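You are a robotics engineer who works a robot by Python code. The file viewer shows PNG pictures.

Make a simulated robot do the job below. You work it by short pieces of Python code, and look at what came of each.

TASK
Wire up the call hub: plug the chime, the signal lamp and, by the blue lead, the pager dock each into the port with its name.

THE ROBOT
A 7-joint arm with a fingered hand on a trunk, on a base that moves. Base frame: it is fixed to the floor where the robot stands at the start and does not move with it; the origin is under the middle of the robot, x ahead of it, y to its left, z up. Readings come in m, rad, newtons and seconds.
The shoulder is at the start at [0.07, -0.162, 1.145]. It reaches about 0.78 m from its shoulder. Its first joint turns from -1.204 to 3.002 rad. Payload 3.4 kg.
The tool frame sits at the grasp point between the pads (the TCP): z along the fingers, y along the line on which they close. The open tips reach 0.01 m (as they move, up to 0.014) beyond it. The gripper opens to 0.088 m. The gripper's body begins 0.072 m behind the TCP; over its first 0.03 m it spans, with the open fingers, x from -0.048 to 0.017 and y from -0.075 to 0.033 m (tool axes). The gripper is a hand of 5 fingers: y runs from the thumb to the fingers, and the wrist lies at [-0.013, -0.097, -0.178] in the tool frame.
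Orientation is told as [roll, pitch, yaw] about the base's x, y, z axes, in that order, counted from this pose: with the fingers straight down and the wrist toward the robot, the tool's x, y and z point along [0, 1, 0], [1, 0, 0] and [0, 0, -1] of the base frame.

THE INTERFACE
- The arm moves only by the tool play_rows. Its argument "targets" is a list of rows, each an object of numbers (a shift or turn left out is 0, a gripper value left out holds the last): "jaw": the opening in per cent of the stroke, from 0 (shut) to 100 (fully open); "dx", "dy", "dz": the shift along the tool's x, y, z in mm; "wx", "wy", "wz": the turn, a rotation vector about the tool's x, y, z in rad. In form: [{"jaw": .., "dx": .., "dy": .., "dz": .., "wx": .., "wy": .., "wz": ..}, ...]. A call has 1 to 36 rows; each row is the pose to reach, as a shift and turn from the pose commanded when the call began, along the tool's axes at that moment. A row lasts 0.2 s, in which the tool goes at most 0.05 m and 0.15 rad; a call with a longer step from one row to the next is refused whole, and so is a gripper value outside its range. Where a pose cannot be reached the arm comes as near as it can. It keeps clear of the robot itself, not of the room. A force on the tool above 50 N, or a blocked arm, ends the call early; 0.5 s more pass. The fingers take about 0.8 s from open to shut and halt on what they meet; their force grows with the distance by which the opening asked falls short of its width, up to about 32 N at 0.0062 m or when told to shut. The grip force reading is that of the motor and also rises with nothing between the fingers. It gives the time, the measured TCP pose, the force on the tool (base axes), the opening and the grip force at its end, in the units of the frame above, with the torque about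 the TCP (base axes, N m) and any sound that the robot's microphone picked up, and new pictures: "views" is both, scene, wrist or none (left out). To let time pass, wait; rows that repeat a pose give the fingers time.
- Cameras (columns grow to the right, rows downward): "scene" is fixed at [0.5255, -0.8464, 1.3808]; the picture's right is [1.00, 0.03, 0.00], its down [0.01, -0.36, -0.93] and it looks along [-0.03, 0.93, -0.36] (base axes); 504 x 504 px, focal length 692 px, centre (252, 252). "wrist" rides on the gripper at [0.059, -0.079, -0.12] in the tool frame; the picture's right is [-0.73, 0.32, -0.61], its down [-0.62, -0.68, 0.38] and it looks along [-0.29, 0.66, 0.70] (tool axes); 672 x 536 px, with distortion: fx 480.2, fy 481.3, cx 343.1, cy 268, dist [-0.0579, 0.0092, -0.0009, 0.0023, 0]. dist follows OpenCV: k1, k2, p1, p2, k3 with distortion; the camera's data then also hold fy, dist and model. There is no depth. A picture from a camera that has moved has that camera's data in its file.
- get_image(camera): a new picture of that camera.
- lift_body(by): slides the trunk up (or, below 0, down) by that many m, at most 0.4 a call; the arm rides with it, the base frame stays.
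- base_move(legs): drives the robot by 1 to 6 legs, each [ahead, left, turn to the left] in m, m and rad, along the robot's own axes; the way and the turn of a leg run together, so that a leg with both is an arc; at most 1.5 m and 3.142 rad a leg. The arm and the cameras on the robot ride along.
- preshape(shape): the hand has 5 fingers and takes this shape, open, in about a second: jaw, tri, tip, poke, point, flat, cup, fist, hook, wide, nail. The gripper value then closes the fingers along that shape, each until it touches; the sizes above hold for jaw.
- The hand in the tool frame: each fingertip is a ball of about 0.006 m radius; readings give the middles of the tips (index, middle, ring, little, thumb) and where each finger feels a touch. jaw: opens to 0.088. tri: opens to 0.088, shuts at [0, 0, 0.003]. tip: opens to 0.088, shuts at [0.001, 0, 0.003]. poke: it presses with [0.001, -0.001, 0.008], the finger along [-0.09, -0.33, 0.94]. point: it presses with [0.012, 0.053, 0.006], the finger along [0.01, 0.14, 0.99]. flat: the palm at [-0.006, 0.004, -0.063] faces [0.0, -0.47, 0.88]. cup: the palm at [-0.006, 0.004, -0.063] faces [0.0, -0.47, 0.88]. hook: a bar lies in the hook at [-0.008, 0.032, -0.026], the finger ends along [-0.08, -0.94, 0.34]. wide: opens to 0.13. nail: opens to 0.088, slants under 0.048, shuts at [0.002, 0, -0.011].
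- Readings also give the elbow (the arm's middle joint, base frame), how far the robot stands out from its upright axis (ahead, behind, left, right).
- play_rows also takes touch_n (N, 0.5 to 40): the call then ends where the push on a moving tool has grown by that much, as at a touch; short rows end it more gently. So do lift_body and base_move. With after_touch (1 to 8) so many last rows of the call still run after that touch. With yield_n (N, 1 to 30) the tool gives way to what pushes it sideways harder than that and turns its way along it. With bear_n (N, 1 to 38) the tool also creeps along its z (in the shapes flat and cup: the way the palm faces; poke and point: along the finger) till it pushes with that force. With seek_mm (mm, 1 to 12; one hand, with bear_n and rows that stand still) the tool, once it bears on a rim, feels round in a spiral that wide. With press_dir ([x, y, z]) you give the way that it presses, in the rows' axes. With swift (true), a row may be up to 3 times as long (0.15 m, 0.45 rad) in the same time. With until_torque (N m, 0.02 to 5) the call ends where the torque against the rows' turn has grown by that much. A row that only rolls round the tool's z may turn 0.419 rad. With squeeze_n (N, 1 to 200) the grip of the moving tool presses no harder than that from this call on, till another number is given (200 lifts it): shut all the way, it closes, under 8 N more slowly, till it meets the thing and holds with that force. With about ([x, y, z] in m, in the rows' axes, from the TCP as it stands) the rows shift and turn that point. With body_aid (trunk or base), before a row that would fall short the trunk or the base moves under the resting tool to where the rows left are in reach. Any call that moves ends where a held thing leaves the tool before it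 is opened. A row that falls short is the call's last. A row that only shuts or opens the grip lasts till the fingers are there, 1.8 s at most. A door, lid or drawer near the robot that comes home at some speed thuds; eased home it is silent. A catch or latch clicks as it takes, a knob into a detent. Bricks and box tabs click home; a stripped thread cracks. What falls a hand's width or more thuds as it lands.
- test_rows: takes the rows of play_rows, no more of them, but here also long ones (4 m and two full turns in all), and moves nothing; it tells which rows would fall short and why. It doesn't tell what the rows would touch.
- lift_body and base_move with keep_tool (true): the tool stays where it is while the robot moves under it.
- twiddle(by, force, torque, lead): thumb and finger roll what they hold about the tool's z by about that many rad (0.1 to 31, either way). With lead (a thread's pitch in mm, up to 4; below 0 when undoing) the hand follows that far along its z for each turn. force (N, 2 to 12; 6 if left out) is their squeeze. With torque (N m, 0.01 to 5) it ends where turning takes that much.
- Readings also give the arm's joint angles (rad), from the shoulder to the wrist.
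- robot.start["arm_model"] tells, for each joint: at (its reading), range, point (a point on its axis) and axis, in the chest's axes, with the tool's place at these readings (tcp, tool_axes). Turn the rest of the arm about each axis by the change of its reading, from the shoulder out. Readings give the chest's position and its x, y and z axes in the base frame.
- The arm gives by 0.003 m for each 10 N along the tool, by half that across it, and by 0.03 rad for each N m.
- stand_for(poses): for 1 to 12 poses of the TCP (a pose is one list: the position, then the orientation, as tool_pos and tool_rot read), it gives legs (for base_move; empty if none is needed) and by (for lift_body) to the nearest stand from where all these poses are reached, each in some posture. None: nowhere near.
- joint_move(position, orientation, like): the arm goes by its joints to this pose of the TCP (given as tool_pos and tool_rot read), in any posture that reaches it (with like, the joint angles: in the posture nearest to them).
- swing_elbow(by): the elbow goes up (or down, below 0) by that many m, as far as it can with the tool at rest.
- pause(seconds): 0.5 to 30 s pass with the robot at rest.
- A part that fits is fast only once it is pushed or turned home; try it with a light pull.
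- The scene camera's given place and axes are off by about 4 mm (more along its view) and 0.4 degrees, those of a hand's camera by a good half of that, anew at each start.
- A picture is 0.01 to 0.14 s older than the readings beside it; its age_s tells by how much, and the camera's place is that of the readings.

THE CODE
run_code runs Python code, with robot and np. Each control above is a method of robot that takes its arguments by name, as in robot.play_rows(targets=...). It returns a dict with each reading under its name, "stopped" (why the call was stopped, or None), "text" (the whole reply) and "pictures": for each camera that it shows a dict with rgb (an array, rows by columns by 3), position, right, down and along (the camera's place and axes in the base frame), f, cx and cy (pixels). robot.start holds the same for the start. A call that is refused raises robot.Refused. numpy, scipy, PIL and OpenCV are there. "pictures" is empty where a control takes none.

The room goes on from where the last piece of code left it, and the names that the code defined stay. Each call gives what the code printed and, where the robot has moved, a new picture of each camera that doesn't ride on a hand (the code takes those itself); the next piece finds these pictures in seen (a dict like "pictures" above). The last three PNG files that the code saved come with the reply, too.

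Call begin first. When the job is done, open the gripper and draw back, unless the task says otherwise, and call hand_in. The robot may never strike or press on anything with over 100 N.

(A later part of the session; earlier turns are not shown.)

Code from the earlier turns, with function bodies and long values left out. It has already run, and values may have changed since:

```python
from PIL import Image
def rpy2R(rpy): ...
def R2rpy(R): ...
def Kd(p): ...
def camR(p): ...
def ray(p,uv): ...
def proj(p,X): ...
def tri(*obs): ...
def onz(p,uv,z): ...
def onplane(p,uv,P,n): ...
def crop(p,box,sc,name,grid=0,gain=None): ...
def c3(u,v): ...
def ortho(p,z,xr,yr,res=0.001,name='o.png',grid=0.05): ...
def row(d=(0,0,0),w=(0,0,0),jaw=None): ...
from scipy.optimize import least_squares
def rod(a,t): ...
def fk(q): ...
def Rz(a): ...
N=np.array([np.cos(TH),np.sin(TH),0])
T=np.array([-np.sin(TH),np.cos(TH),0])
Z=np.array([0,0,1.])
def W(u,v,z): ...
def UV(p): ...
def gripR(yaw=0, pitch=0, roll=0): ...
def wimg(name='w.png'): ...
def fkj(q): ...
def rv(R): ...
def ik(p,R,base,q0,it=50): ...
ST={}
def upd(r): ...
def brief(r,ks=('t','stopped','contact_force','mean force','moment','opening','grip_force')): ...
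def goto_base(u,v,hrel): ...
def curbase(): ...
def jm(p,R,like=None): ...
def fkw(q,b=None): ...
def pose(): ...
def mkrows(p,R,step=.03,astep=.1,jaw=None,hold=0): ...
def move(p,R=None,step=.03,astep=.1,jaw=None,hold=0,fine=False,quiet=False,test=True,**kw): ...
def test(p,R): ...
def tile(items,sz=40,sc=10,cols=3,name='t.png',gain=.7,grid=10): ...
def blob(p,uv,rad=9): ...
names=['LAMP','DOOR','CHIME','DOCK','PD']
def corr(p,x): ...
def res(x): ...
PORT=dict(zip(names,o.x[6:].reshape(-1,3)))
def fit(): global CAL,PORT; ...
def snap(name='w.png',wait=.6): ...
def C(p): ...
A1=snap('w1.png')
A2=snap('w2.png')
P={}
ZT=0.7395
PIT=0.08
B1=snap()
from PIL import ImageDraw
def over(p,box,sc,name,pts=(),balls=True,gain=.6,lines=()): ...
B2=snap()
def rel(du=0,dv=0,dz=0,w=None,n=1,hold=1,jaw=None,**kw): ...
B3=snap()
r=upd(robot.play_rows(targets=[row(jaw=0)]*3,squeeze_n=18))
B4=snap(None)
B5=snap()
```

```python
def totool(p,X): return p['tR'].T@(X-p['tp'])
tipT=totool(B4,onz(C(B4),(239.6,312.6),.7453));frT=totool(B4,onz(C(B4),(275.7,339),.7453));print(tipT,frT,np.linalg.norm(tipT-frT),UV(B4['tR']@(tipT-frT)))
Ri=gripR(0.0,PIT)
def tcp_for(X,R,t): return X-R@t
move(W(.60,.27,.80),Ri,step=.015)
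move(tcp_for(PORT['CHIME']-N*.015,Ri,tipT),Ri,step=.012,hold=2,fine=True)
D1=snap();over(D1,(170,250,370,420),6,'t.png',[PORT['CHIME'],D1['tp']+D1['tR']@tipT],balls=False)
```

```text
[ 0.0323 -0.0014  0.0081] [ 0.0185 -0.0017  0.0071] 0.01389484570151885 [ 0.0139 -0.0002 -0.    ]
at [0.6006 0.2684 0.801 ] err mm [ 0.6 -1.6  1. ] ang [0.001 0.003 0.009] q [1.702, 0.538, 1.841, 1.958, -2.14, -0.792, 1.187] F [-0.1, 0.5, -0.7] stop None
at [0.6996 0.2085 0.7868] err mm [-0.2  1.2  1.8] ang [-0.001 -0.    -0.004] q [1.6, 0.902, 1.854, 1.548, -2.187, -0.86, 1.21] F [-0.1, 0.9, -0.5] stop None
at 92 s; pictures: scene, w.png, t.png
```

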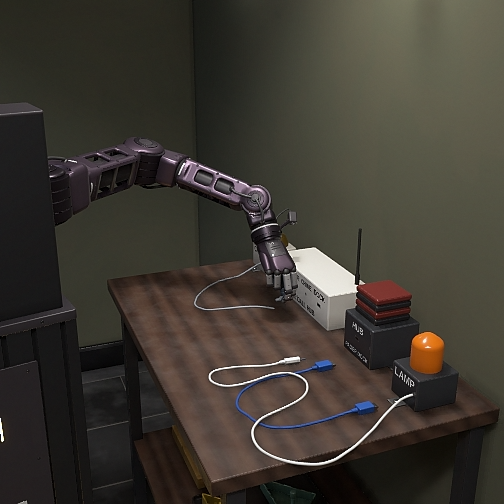

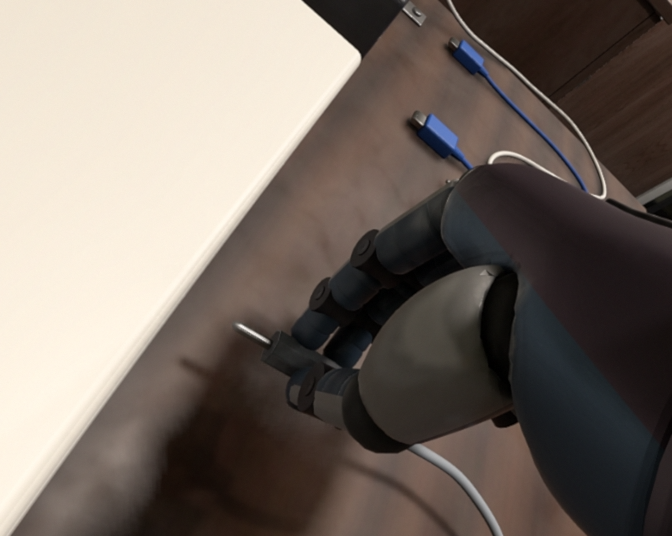

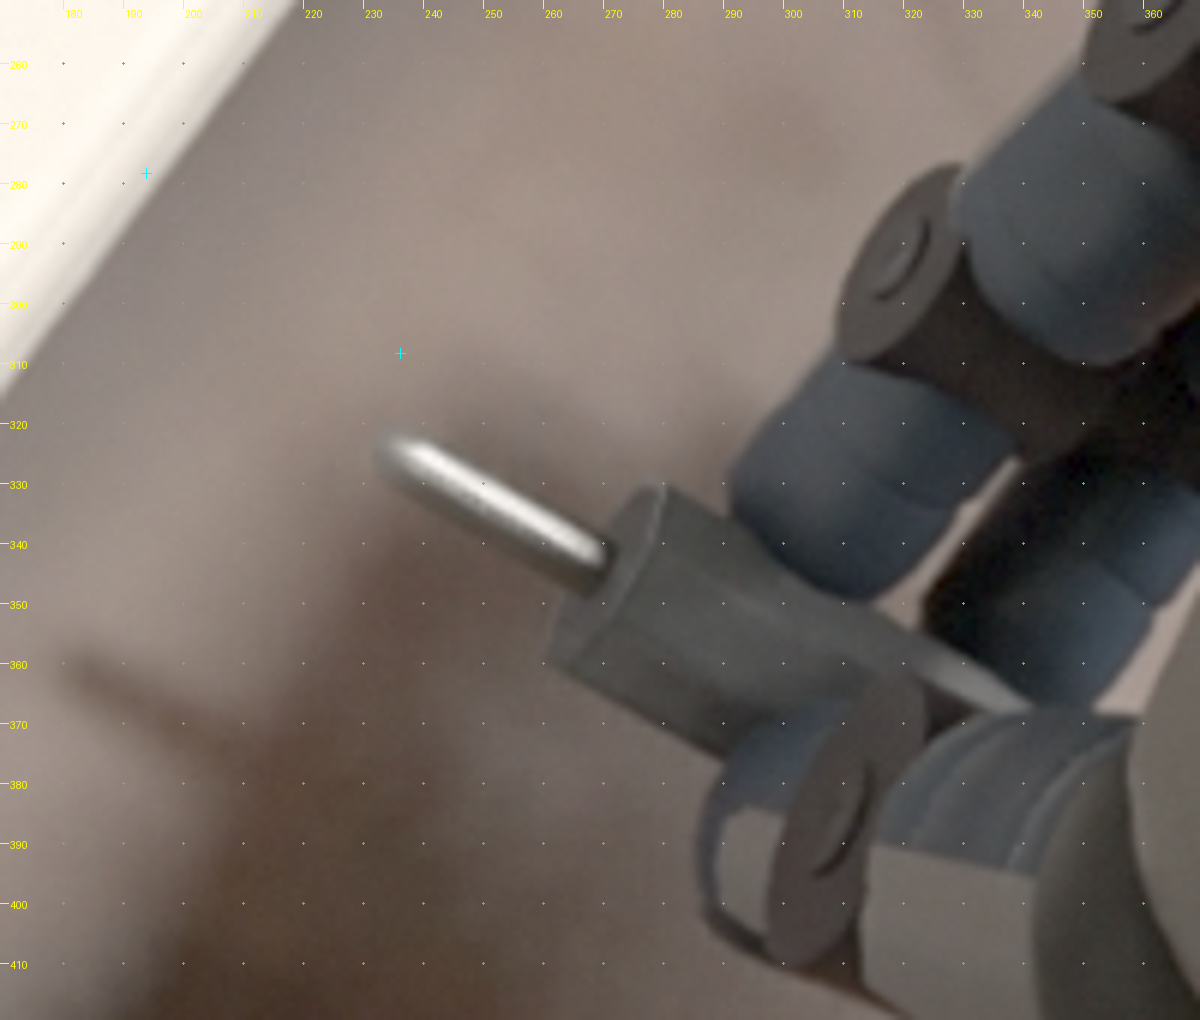

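```python
print(ST['text'])
for b in (A1,A2,B1,B2,B3,B4,B5,D1):
    print(totool(b,b['position']),(b['tR'].T@camR(b))[:,2],(b['tR'].T@camR(b))[:,0],b['age_s'])
sc=robot.get_image(camera='scene')['pictures']['scene'];crop(sc,(240,260,340,335),12,'t.png',10,.7)
```

```text
t: 91.4
tool_pos: [0.5592, 0.4692, 0.7868]
tool_rot: [0.08, -0.001, -1.166]
contact_force: [0.1, -0.3, -0.9]
mean force: [-0.29, 0.15, -0.21]
moment: [0.01, -0.01, 0.01]
opening: 0.0048
grip_force: 17.9
shape: tri
fingertips: [[0.0069, 0.007, 0.0025], [-0.009, 0.0087, 0.0038], [-0.0215, -0.0036, -0.0548], [-0.0316, -0.0049, -0.0592], [-0.0009, -0.01, 0.0018]]
touch: [[0.0072, 0.0036, 0.0049], [-0.0082, 0.0043, 0.0045], -, -, [-0.0012, -0.0054, 0.0042]]
joint angles: [1.6, 0.902, 1.854, 1.548, -2.187, -0.86, 1.21]
elbow: [0.2479, 0.5913, 1.0392]
trunk travel left (down, up): [-0.529, 0.411]
robot x, y, heading: [0.0286, 0.1561, 2.159]
stands out: [0.313, 0.261, 0.261, 0.699]
chest position: [0.0319, 0.1564, 1.0448]
chest axes: [[-0.5552, 0.8317, 0.0001], [-0.8317, -0.5552, 0.0027], [0.0023, 0.0014, 1.0]]
[ 0.06   -0.0796 -0.1203] [-0.2876  0.6583  0.6957] [-0.7258  0.3242 -0.6067] 0.119
[ 0.062  -0.0778 -0.1179] [-0.2886  0.6593  0.6943] [-0.7263  0.3217 -0.6074] 0.11
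[ 0.0617 -0.0788 -0.1192] [-0.29    0.658   0.6949] [-0.7272  0.3206 -0.607 ] 0.092
[ 0.0594 -0.0781 -0.1192] [-0.2878  0.6568  0.697 ] [-0.7263  0.3246 -0.6058] 0.104
[ 0.0622 -0.0791 -0.1208] [-0.2882  0.6562  0.6974] [-0.7279  0.323  -0.6048] 0.108
[ 0.0613 -0.079  -0.1207] [-0.2873  0.6556  0.6983] [-0.727   0.3255 -0.6046] 0.117
[ 0.0613 -0.0788 -0.1209] [-0.2872  0.6541  0.6998] [-0.7276  0.3262 -0.6035] 0.107
[ 0.06   -0.0788 -0.1193] [-0.2902  0.6558  0.6969] [-0.726   0.3236 -0.6068] 0.097
at 92 s; pictures: t.png
```

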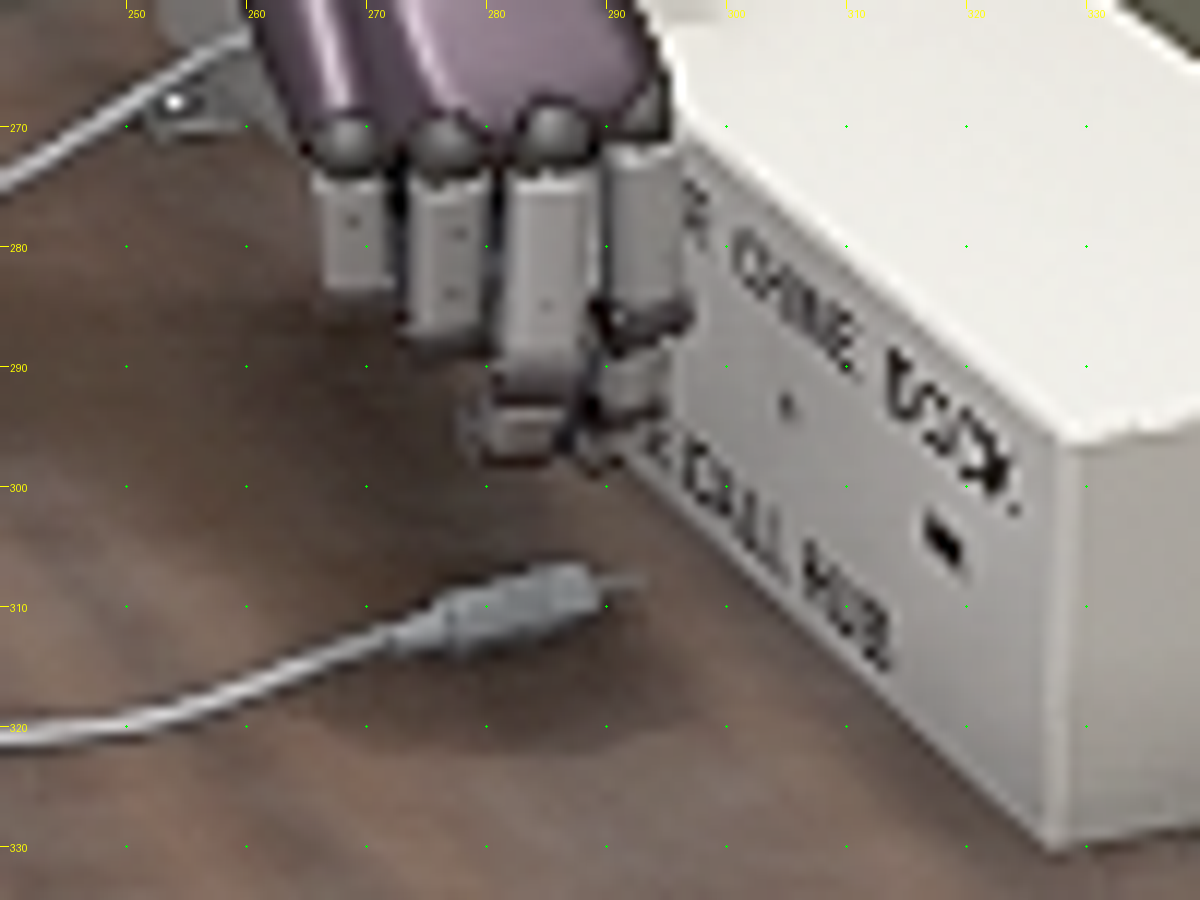

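```python
D2=snap(wait=1);print(ST['text'])
sc=robot.get_image(camera='scene')['pictures']['scene'];crop(sc,(180,240,360,360),6,'t.png',10,.7)
```

```text
t: 92.7
tool_pos: [0.5593, 0.4691, 0.7868]
tool_rot: [0.08, -0.001, -1.166]
contact_force: [0.1, -0.5, 0.3]
mean force: [0.19, 0.05, -0.04]
moment: [0.01, 0.01, 0.0]
opening: 0.0
grip_force: 18.0
shape: tri
fingertips: [[0.0047, 0.0073, 0.0051], [-0.0077, -0.0032, 0.0003], [-0.0212, -0.0066, -0.051], [-0.03, -0.0064, -0.0554], [0.001, 0.0019, 0.0006]]
joint angles: [1.6, 0.902, 1.852, 1.548, -2.187, -0.86, 1.21]
elbow: [0.2479, 0.5913, 1.0392]
trunk travel left (down, up): [-0.529, 0.411]
robot x, y, heading: [0.0286, 0.1561, 2.159]
stands out: [0.313, 0.261, 0.261, 0.699]
chest position: [0.0319, 0.1564, 1.0448]
chest axes: [[-0.5552, 0.8317, 0.0002], [-0.8317, -0.5552, 0.0027], [0.0023, 0.0014, 1.0]]
at 93 s; pictures: scene, w.png, t.png
```

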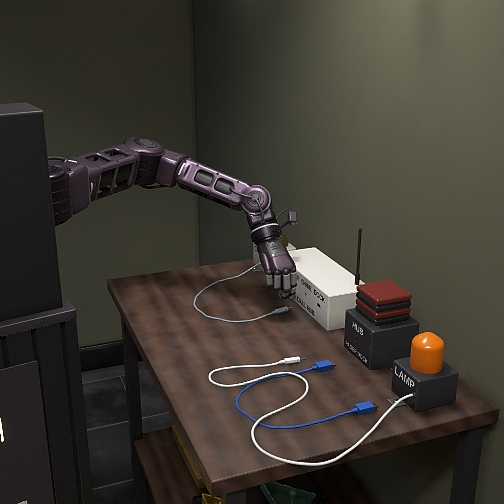

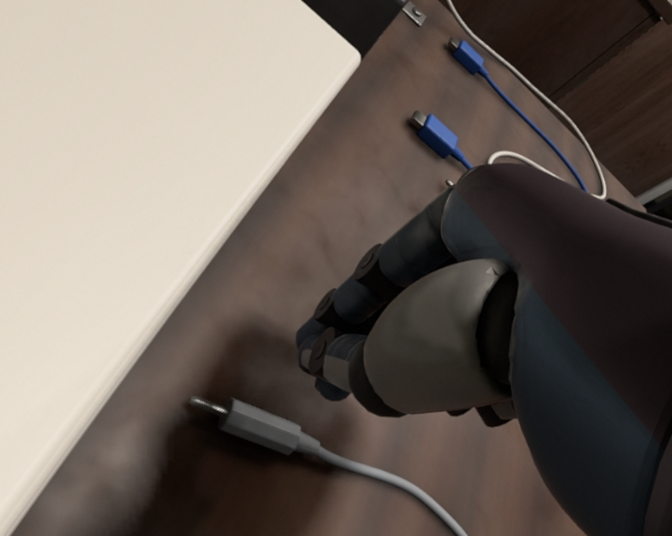

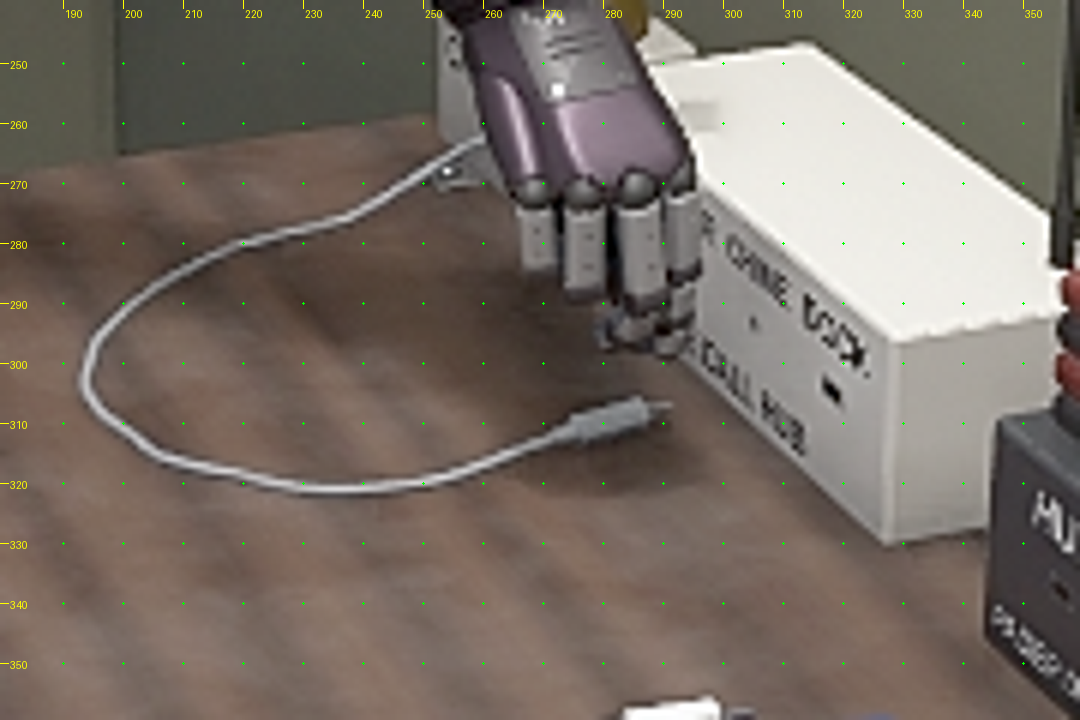

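```python
move(W(.67,.25,.80),gripR(.35,.15),jaw=60,hold=2);E1=snap(None)
move(W(.675,.20,.80),gripR(.1,.1,.25),hold=2);E2=snap(None)
move(W(.675,.27,.785),gripR(.3,.1,-.2),hold=2);E3=snap(None)
Image.fromarray(np.vstack([np.hstack([E1['rgb'],E2['rgb']]),np.hstack([E3['rgb'],D2['rgb']])])).save('t.png')
```

```text
at [0.6695 0.2505 0.7986] err mm [-0.5  0.5 -1.4] ang [-0.003  0.    -0.003] q [1.862, 0.719, 1.854, 1.887, -1.981, -0.428, 0.733] F [-0.4, 0.47, -0.05] stop None
at [0.6742 0.2011 0.7982] err mm [-0.8  1.1 -1.8] ang [0.006 0.003 0.   ] q [2.019, 0.953, 1.653, 1.778, -1.95, -0.712, 0.716] F [0.07, 0.24, -0.15] stop None
at [0.6765 0.2713 0.7856] err mm [1.5 1.3 0.6] ang [ 0.004 -0.003 -0.001] q [1.487, 0.586, 1.922, 1.721, -2.19, -0.653, 1.168] F [0.05, 0.37, -0.21] stop None
at 101 s; pictures: scene, t.png
```

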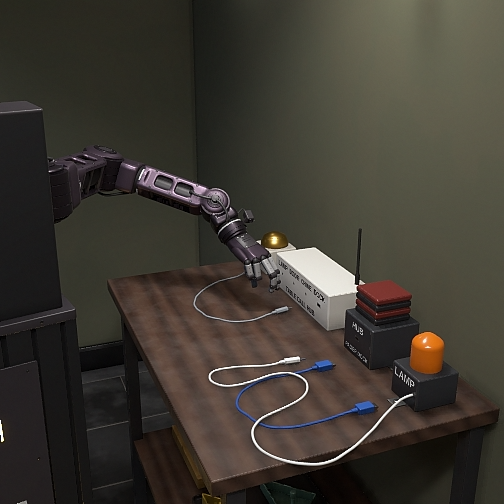

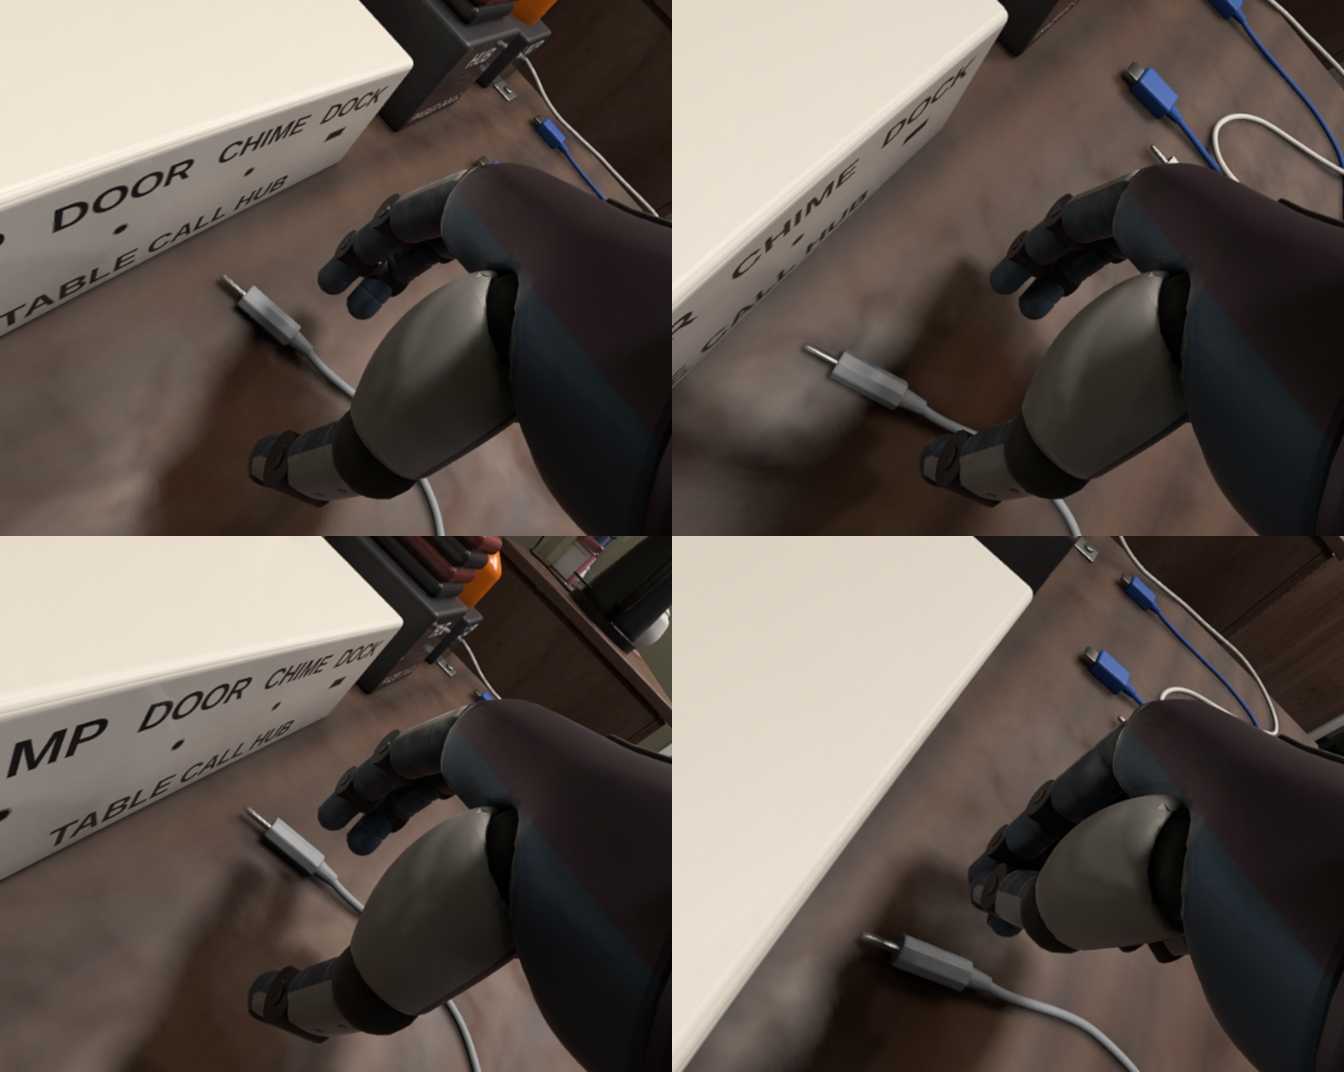

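```python
for nm,b in (('E1',E1),('E2',E2),('E3',E3)):
    for k in ['DOOR','CHIME','DOCK']:
        uv=proj(C(b),PORT[k])
        if 10<uv[0]<660: print(nm,k,uv,(blob(b,uv,12)-uv).round(1))
ims=[np.array(crop(b,(x,y,x+140,y+100),5,None,10,.6)) for b,x,y in ((E1,205,265),(E2,120,330),(E3,225,260),(D2,185,380))]
Image.fromarray(np.vstack([np.hstack(ims[:2]),np.hstack(ims[2:])])).save('t.png')
```

```text
E1 DOOR [121.1697 229.3088] [-1.2 -0.5]
E1 CHIME [249.8829 172.0083] [-1.2 -0.6]
E1 DOCK [335.6574 134.509 ] [-1.1 -0.6]
E2 CHIME [125.0031 239.659 ] [ 0.4 -0.3]
E2 DOCK [243.2938 130.7892] [-0.3  0.6]
E3 DOOR [173.1586 206.8136] [4.1 1.7]
E3 CHIME [273.3779 168.1508] [2.1 1.7]
E3 DOCK [335.338  144.5858] [1.6 1.5]
at 101 s; pictures: t.png
```

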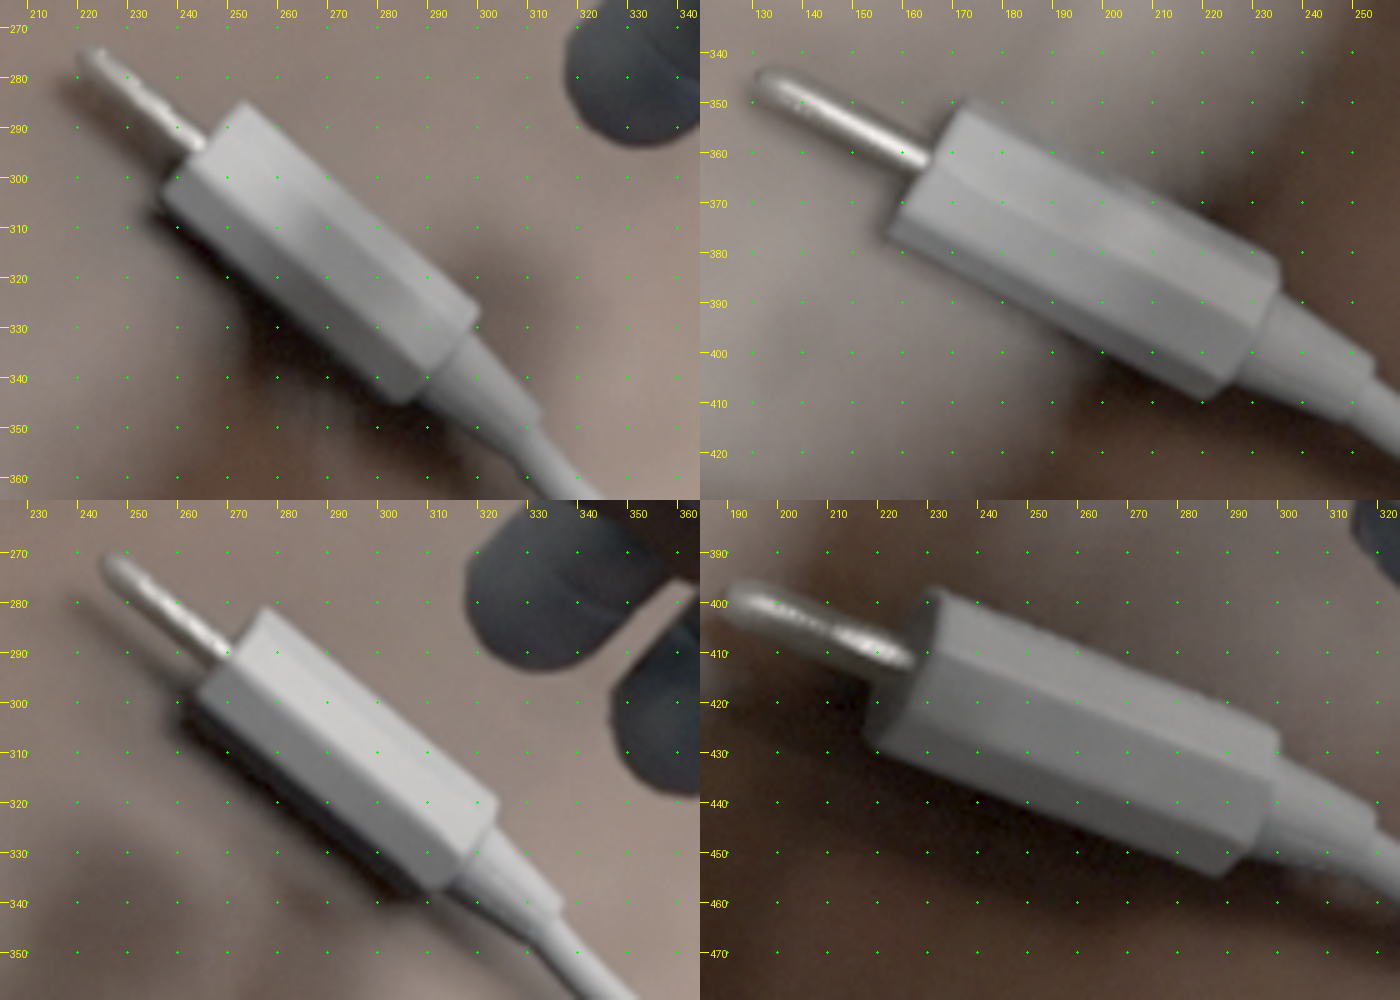

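```python
def refine(b,obs,sp=.0012,sr=.003):
    q=C(b)
    f=lambda x:np.r_[np.concatenate([(proj(corr(q,x),X)-uv)/.3 for X,uv in obs]),x[:3]/sp,x[3:]/sr]
    o=least_squares(f,np.zeros(6),x_scale=.001);q2=corr(q,o.x)
    print('  pose corr mm',(UV(q2['position']-q['position'])*1000).round(2),'rot',o.x[3:].round(4),'res',(o.fun[:-6]*.3).round(1));return q2
def byports(b,ks=('DOOR','CHIME','DOCK','LAMP')):
    obs=[]
    for k in ks:
        uv=proj(C(b),PORT[k])
        if 14<uv[0]<660 and 14<uv[1]<520: obs.append((PORT[k],blob(b,uv,14)))
    return refine(b,obs)
e1,e2,e3=[byports(b) for b in (E1,E2,E3)]
P={}
for k,(a,b,c,d) in dict(tip=((221.3,275),(130.8,344.8),(245.4,271.3),(189,398.8)),front=((245.3,294),(165.3,362.7),(270.7,290.2),(225.5,412.5)),rear=((292.6,336.2),(228.3,396),(317.6,328.8),(293.7,440.5)),boot=((310,350),(251.8,407.6),(334.3,343.2),(317.5,449.3))).items():
    X,e=tri((e1,a),(e2,b),(e3,c),(C(D2),d));P[k]=X;print(k,UV(X),e)
d=P['tip']-P['boot'];print(np.arctan2(UV(d)[1],UV(d)[0]),np.linalg.norm(P['tip']-P['front']),np.linalg.norm(P['rear']-P['front']),np.linalg.norm(P['rear']-P['boot']))
```

```text
pose corr mm [-0.3  -0.05  0.18] rot [-0.0008  0.0007  0.0009] res [-0. -0.  0.  0.  0.  0.]
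  pose corr mm [-0.19  0.49  1.03] rot [ 0.0007  0.0003 -0.0004] res [-0.   0.1  0.  -0.1]
  pose corr mm [0.7  1.43 0.52] rot [ 0.0006 -0.0001  0.0004] res [-0.1  0.   0.2 -0.1 -0.1  0. ]
tip [0.7255 0.2278 0.7439] [array([ 0.4, -0.8]), array([ 1.4, -0.2]), array([0.7, 0.1]), array([-2.5,  1.6])]
front [0.7121 0.2252 0.7449] [array([0.9, 0. ]), array([ 0.2, -0.8]), array([ 0.5, -0.2]), array([-1.7,  1.5])]
rear [0.6851 0.2205 0.7452] [array([ 0.7, -0.7]), array([0.4, 0.3]), array([0.8, 0.3]), array([-2.1,  0.6])]
boot [0.6751 0.2185 0.7451] [array([0.9, 0.4]), array([-0.3,  0. ]), array([ 1.4, -0.1]), array([-2.5,  0.2])]
0.18269880120803494 0.01370177811209455 0.027401444648398644 0.010183885049544983
at 101 s; pictures: none, as the robot has not moved
```

```python
ax=P['tip']-P['boot'];ax[2]=0;ax/=np.linalg.norm(ax);yaw=np.arctan2(ax@T,ax@N)
Rg=gripR(yaw,0.0);g=P['front']-ax*.0185;g[2]=ZT+.0095
test(g,Rg)
move(g+Z*.035,Rg,jaw=30,hold=2,step=.015)
move(g+Z*.009,Rg,step=.006,hold=2)
B1=snap();print(ST['fingertips'],ST['opening'])
over(B1,(220,260,420,460),5,'t.png',list(P.values()))
```

```text
every row is in reach
fingertips at the last pose, as now bent (base frame): [[0.573, 0.455, 0.748], [0.561, 0.447, 0.748], [0.528, 0.471, 0.798], [0.52, 0.466, 0.803], [0.531, 0.505, 0.748]]
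at [0.6938 0.2207 0.7859] err mm [-0.  -1.2  1.9] ang [-0.004  0.003 -0.001] q [1.672, 0.873, 1.841, 1.588, -2.213, -0.787, 1.023] F [0.23, 0.17, 0.02] stop None
at [0.6944 0.2203 0.7575] err mm [ 0.6 -1.5 -0.5] ang [-0.003  0.001 -0.001] q [1.597, 0.89, 1.946, 1.557, -2.203, -0.747, 1.065] F [-0.1, -0.08, -0.41] stop None
[[0.0076, 0.0188, 0.0032], [-0.0064, 0.0193, 0.003], [-0.0207, -0.0059, -0.0464], [-0.0302, -0.0069, -0.0512], [-0.0006, -0.0195, 0.0014]] 0.0278
at 105 s; pictures: scene, w.png, t.png
```

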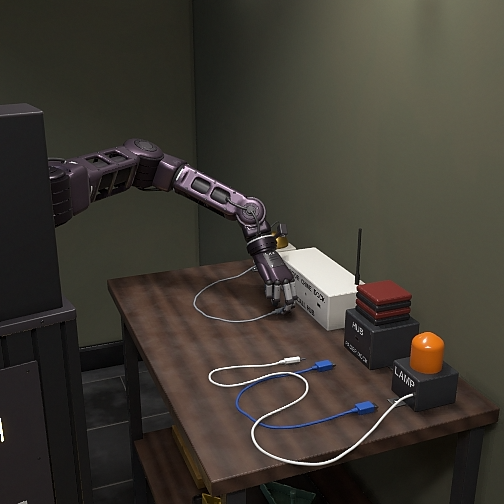

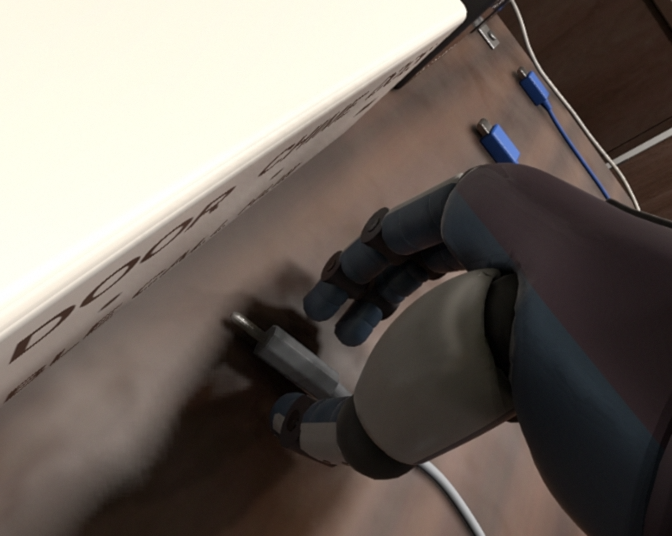

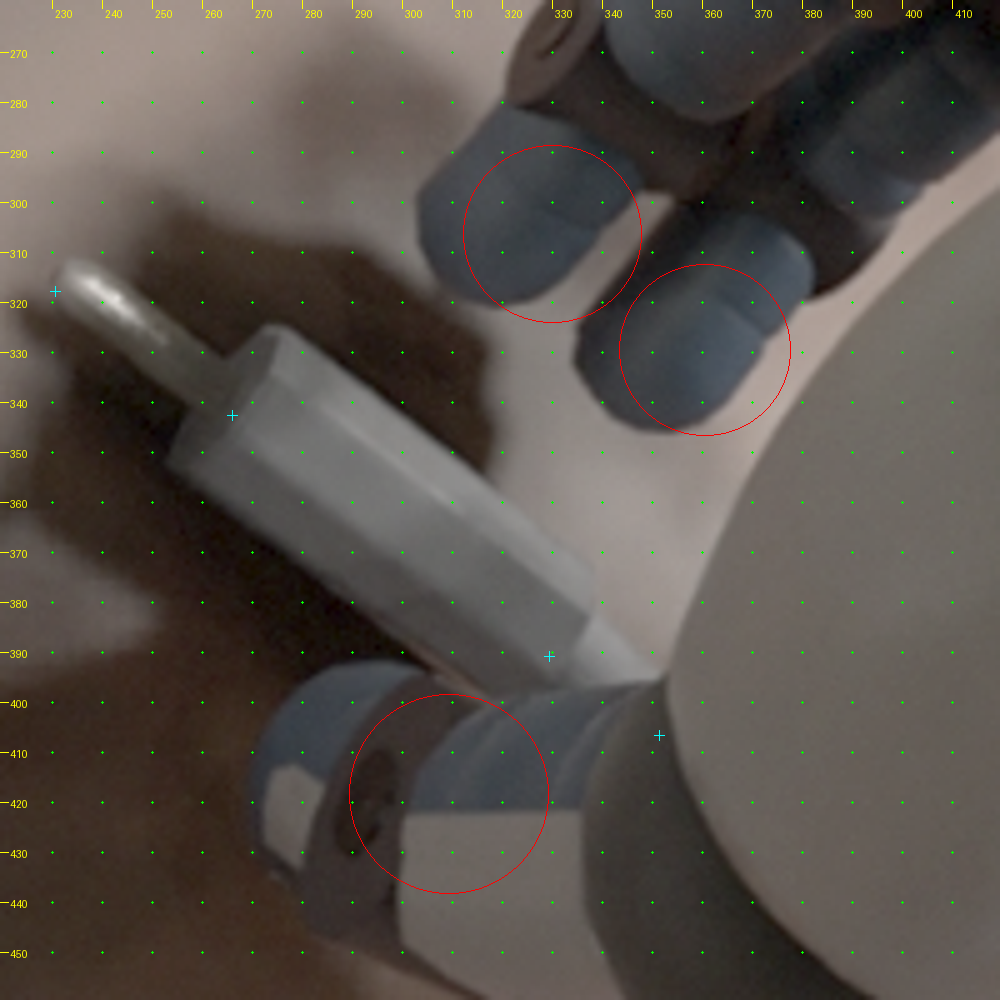

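```python
def fing(r=None):
    r=r or ST
    print('tips',[(np.array(t)*1000).round(1).tolist() for t in np.array(r['fingertips'])[[0,1,4]]],'touch',[None if t is None else (np.array(t)*1000).round(1).tolist() for t in (r.get('touch') or [])],'open',r['opening'],'grip',r['grip_force'])
def upd(r):
    ST.clear();ST.update({k:v for k,v in r.items() if k!='pictures'});return r
r=rel(dz=-12,n=12,hold=0,touch_n=2);fing()
r=upd(robot.play_rows(targets=[row()]*5,bear_n=4));brief(r);fing()
r=upd(robot.play_rows(targets=[row(jaw=0)]*4,bear_n=4,squeeze_n=6));brief(r);fing()
B3=snap();fing();over(B3,(220,260,420,460),5,'t.png',list(P.values()))
```

```text
uvz [0.6931 0.2229 0.7504] {'t': 107.5, 'stopped': "stopped in row 10: the force on the tool changed by as much as was asked; the commanded pose now lies on the row's line, as far along as the tool got", 'contact_force': [0.0, -0.6, 0.9], 'moment': [0.01, -0.01, -0.03], 'opening': 0.028, 'grip_force': 0.2}
tips [[7.6, 18.8, 3.2], [-6.4, 19.3, 3.0], [-0.6, -19.5, 1.4]] touch [] open 0.028 grip 0.2
uvz [0.6932 0.2226 0.7506] {'t': 108.8, 'stopped': None, 'contact_force': [1.0, -0.3, 6.3], 'mean force': [-0.5, 0.32, 4.18], 'moment': [0.09, 0.06, -0.02], 'opening': 0.0259, 'grip_force': 0.1}
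tips [[7.6, 18.8, 3.2], [-6.4, 19.3, 3.0], [-0.3, -20.0, 1.9]] touch [None, None, None, None, [2.4, -22.7, 10.3]] open 0.0259 grip 0.1
uvz [0.6929 0.2224 0.7504] {'t': 111.1, 'stopped': None, 'contact_force': [0.5, -0.5, 3.2], 'mean force': [0.19, 0.18, 3.33], 'moment': [0.02, 0.0, -0.01], 'opening': 0.0073, 'grip_force': 5.7}
tips [[6.0, 7.5, 4.8], [-6.9, 9.0, 3.1], [1.0, -12.3, 1.7]] touch [[5.9, 5.8, 6.7], [-6.9, 4.1, 3.3], None, None, [1.3, -8.8, 4.5]] open 0.0073 grip 5.7
tips [[6.0, 7.5, 4.8], [-6.9, 9.0, 3.1], [1.0, -12.3, 1.7]] touch [[5.2, 5.1, 5.6], [-6.9, 4.1, 4.6], None, None, [0.7, -9.4, 4.5]] open 0.0073 grip 6.0
at 112 s; pictures: scene, w.png, t.png
```

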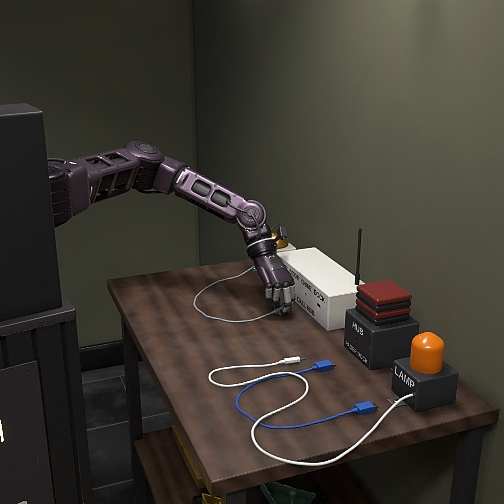

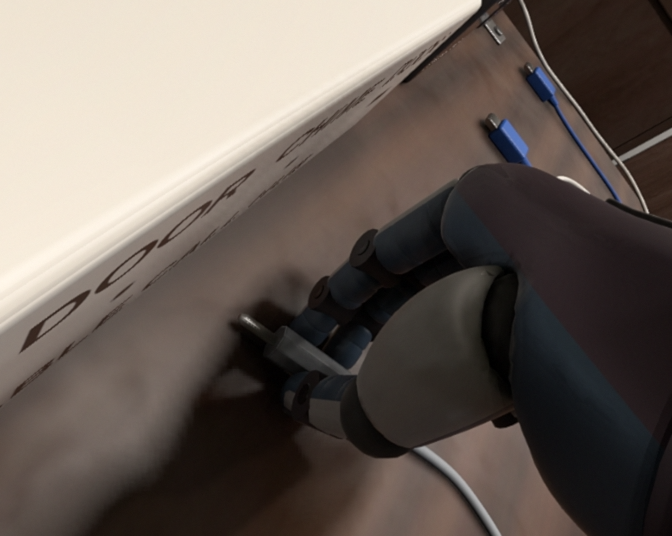

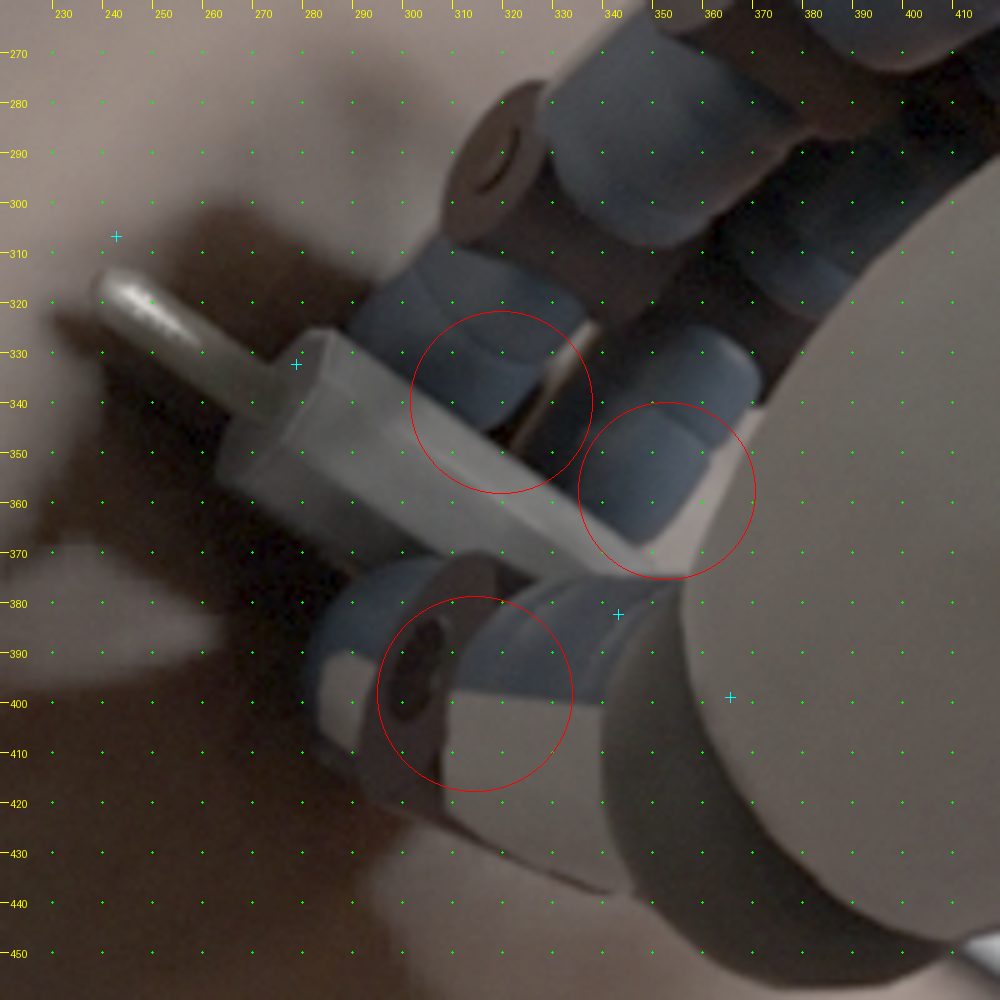

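```python
rel(dz=8,n=4,hold=1)
L=[B3]
for w in (.5,4,4):
    L.append(snap(None,w));fing()
def strip(L,box=(220,280,360,420),sc=5,name='t.png',cols=2,gain=.55):
    ims=[np.array(crop(b,box,sc,None,10,gain)) for b in L]
    while len(ims)%cols: ims.append(np.zeros_like(ims[0]))
    Image.fromarray(np.vstack([np.hstack(ims[i:i+cols]) for i in range(0,len(ims),cols)])).save(name)
strip(L)
```

```text
uvz [0.6924 0.2223 0.7547] {'t': 112.8, 'stopped': None, 'contact_force': [-0.2, 0.4, 0.1], 'moment': [-0.03, -0.01, 0.02], 'opening': 0.0072, 'grip_force': 6.2}
tips [[6.0, 7.5, 4.8], [-6.9, 9.0, 3.1], [1.0, -12.3, 1.7]] touch [[6.9, 3.8, 3.9], [-6.8, 3.9, 3.3], None, None, [-0.2, -7.7, 2.9]] open 0.0072 grip 6.2
tips [[6.9, 7.6, 3.5], [-7.3, 8.1, 3.4], [1.0, -12.3, 1.7]] touch [[6.8, 3.6, 3.8], [-7.4, 3.9, 3.6], None, None, [0.5, -7.7, 3.3]] open 0.0077 grip 6.3
tips [[7.7, 7.3, 4.2], [-8.1, 9.0, 3.3], [0.0, -12.1, 3.4]] touch [[8.3, 4.0, 5.0], [-7.7, 3.9, 3.8], None, None, [0.5, -8.0, 2.5]] open 0.0067 grip 6.1
at 121 s; pictures: scene, t.png
```

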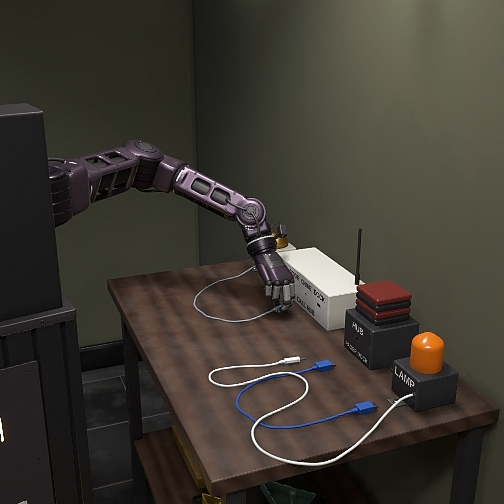

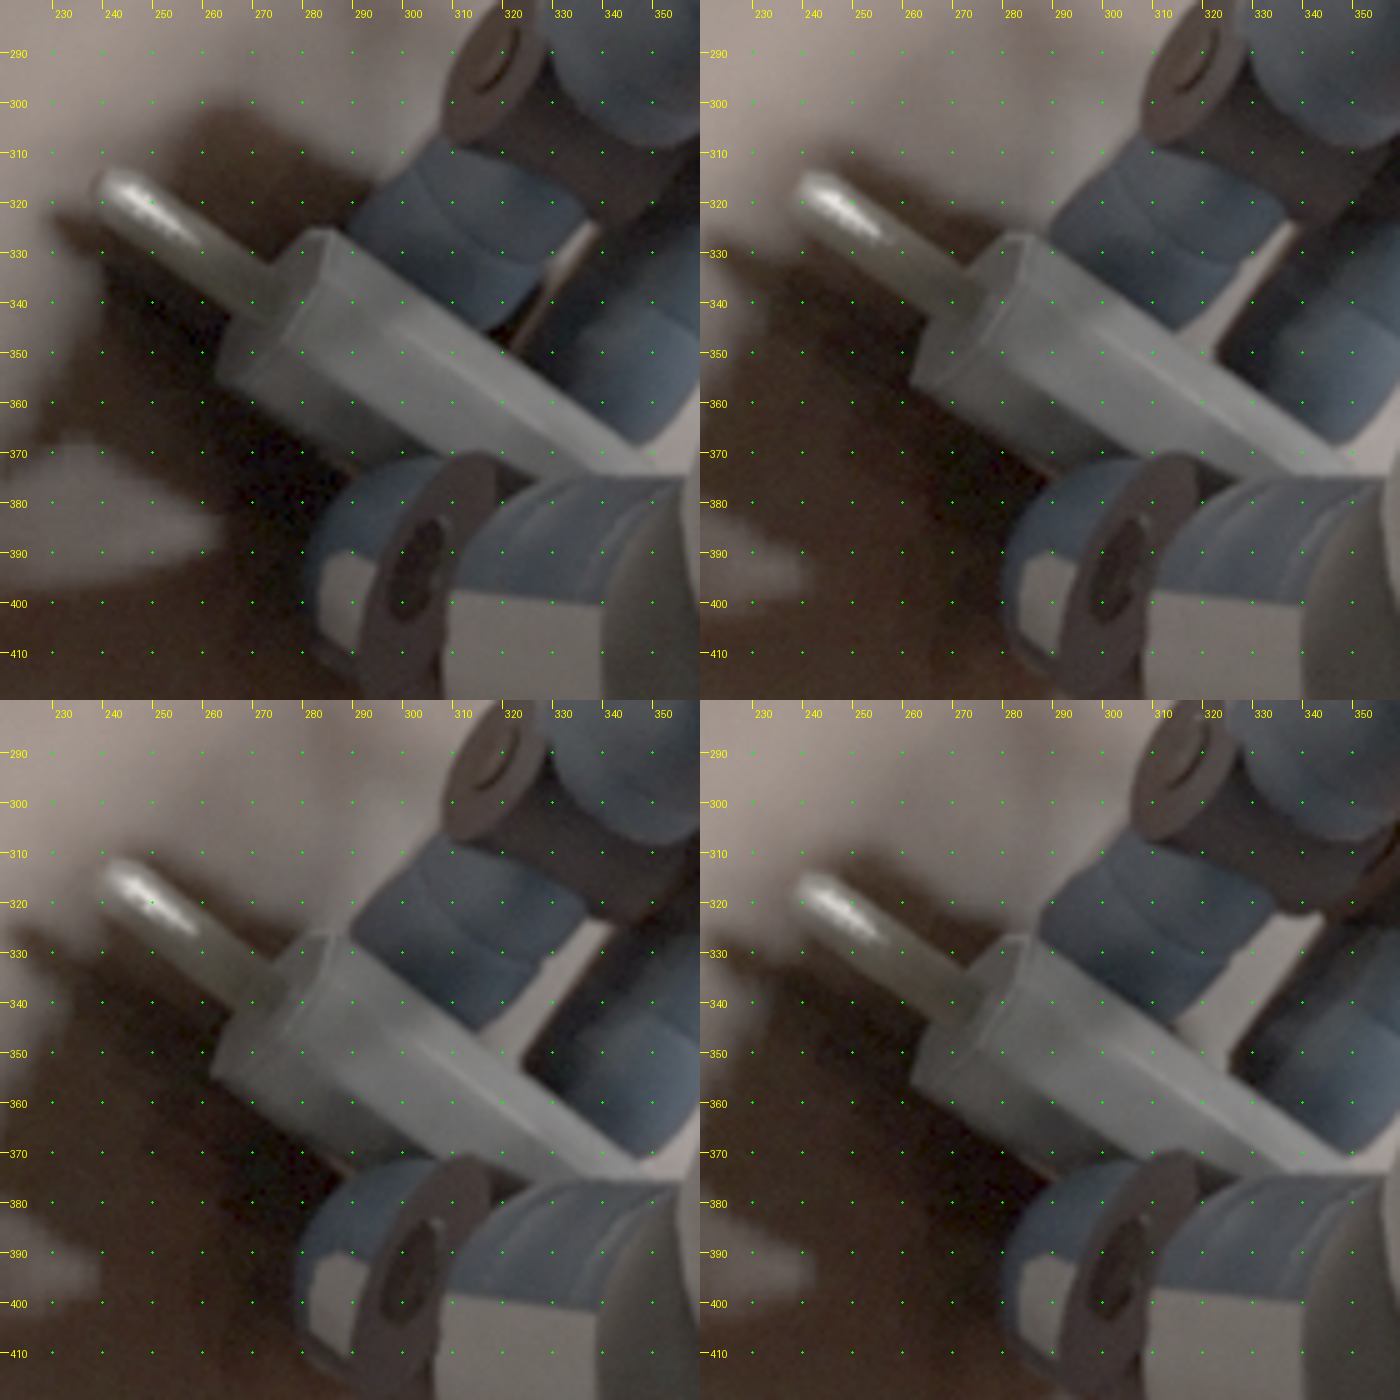

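```python
def tocam(q,X): return camR(q).T@(X-q['position'])
def fromcam(q,x): return np.array(q['position'])+camR(q)@x
q=C(B3);tipW=onz(q,(239.8,314.5),.7449);frW=onz(q,(273.5,340.5),.7449)
print(UV(tipW),UV(frW),np.linalg.norm(tipW-frW),np.arctan2(*UV(tipW-frW)[[1,0]]),totool(B3,tipW))
tipC=tocam(q,tipW);frC=tocam(q,frW);print(tipC,frC)
Ri=gripR(0,0);tipT=totool(B3,tipW)
p0,R_=pose();move(p0+Z*.02-N*.01,R_,step=.01,quiet=True)
move(tcp_for(PORT['CHIME']-N*.052,Ri,tipT),Ri,step=.012,astep=.06,hold=2)
D1=snap();fing();over(D1,(40,130,380,420),4,'t.png',[PORT[k] for k in names]+[fromcam(C(D1),tipC)],balls=False)
print('tip',UV(fromcam(C(D1),tipC)),'port',UV(PORT['CHIME']))
```

```text
[0.7246 0.231  0.7449] [0.7117 0.2287 0.7449] 0.01312852439798569 0.1794766889632547 [ 0.0328 -0.0028  0.0055]
[-0.0307  0.0138  0.1421] [-0.0212  0.022   0.1458]
at [0.6616 0.2059 0.783 ] err mm [-1.4 -0.1 -2. ] ang [-0.001  0.002  0.008] q [1.623, 0.848, 1.848, 1.676, -2.175, -0.864, 1.105] F [0.05, -0.13, -0.1] stop None
tips [[7.4, 8.7, 3.1], [-8.1, 9.0, 3.3], [0.0, -12.1, 3.4]] touch [[7.3, 3.3, 4.5], [-7.9, 3.3, 4.1], None, None, [-0.6, -7.9, 3.0]] open 0.0067 grip 6.4
tip [0.6954 0.2102 0.777 ] port [0.7478 0.2087 0.7795]
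at 124 s; pictures: scene, w.png, t.png
```

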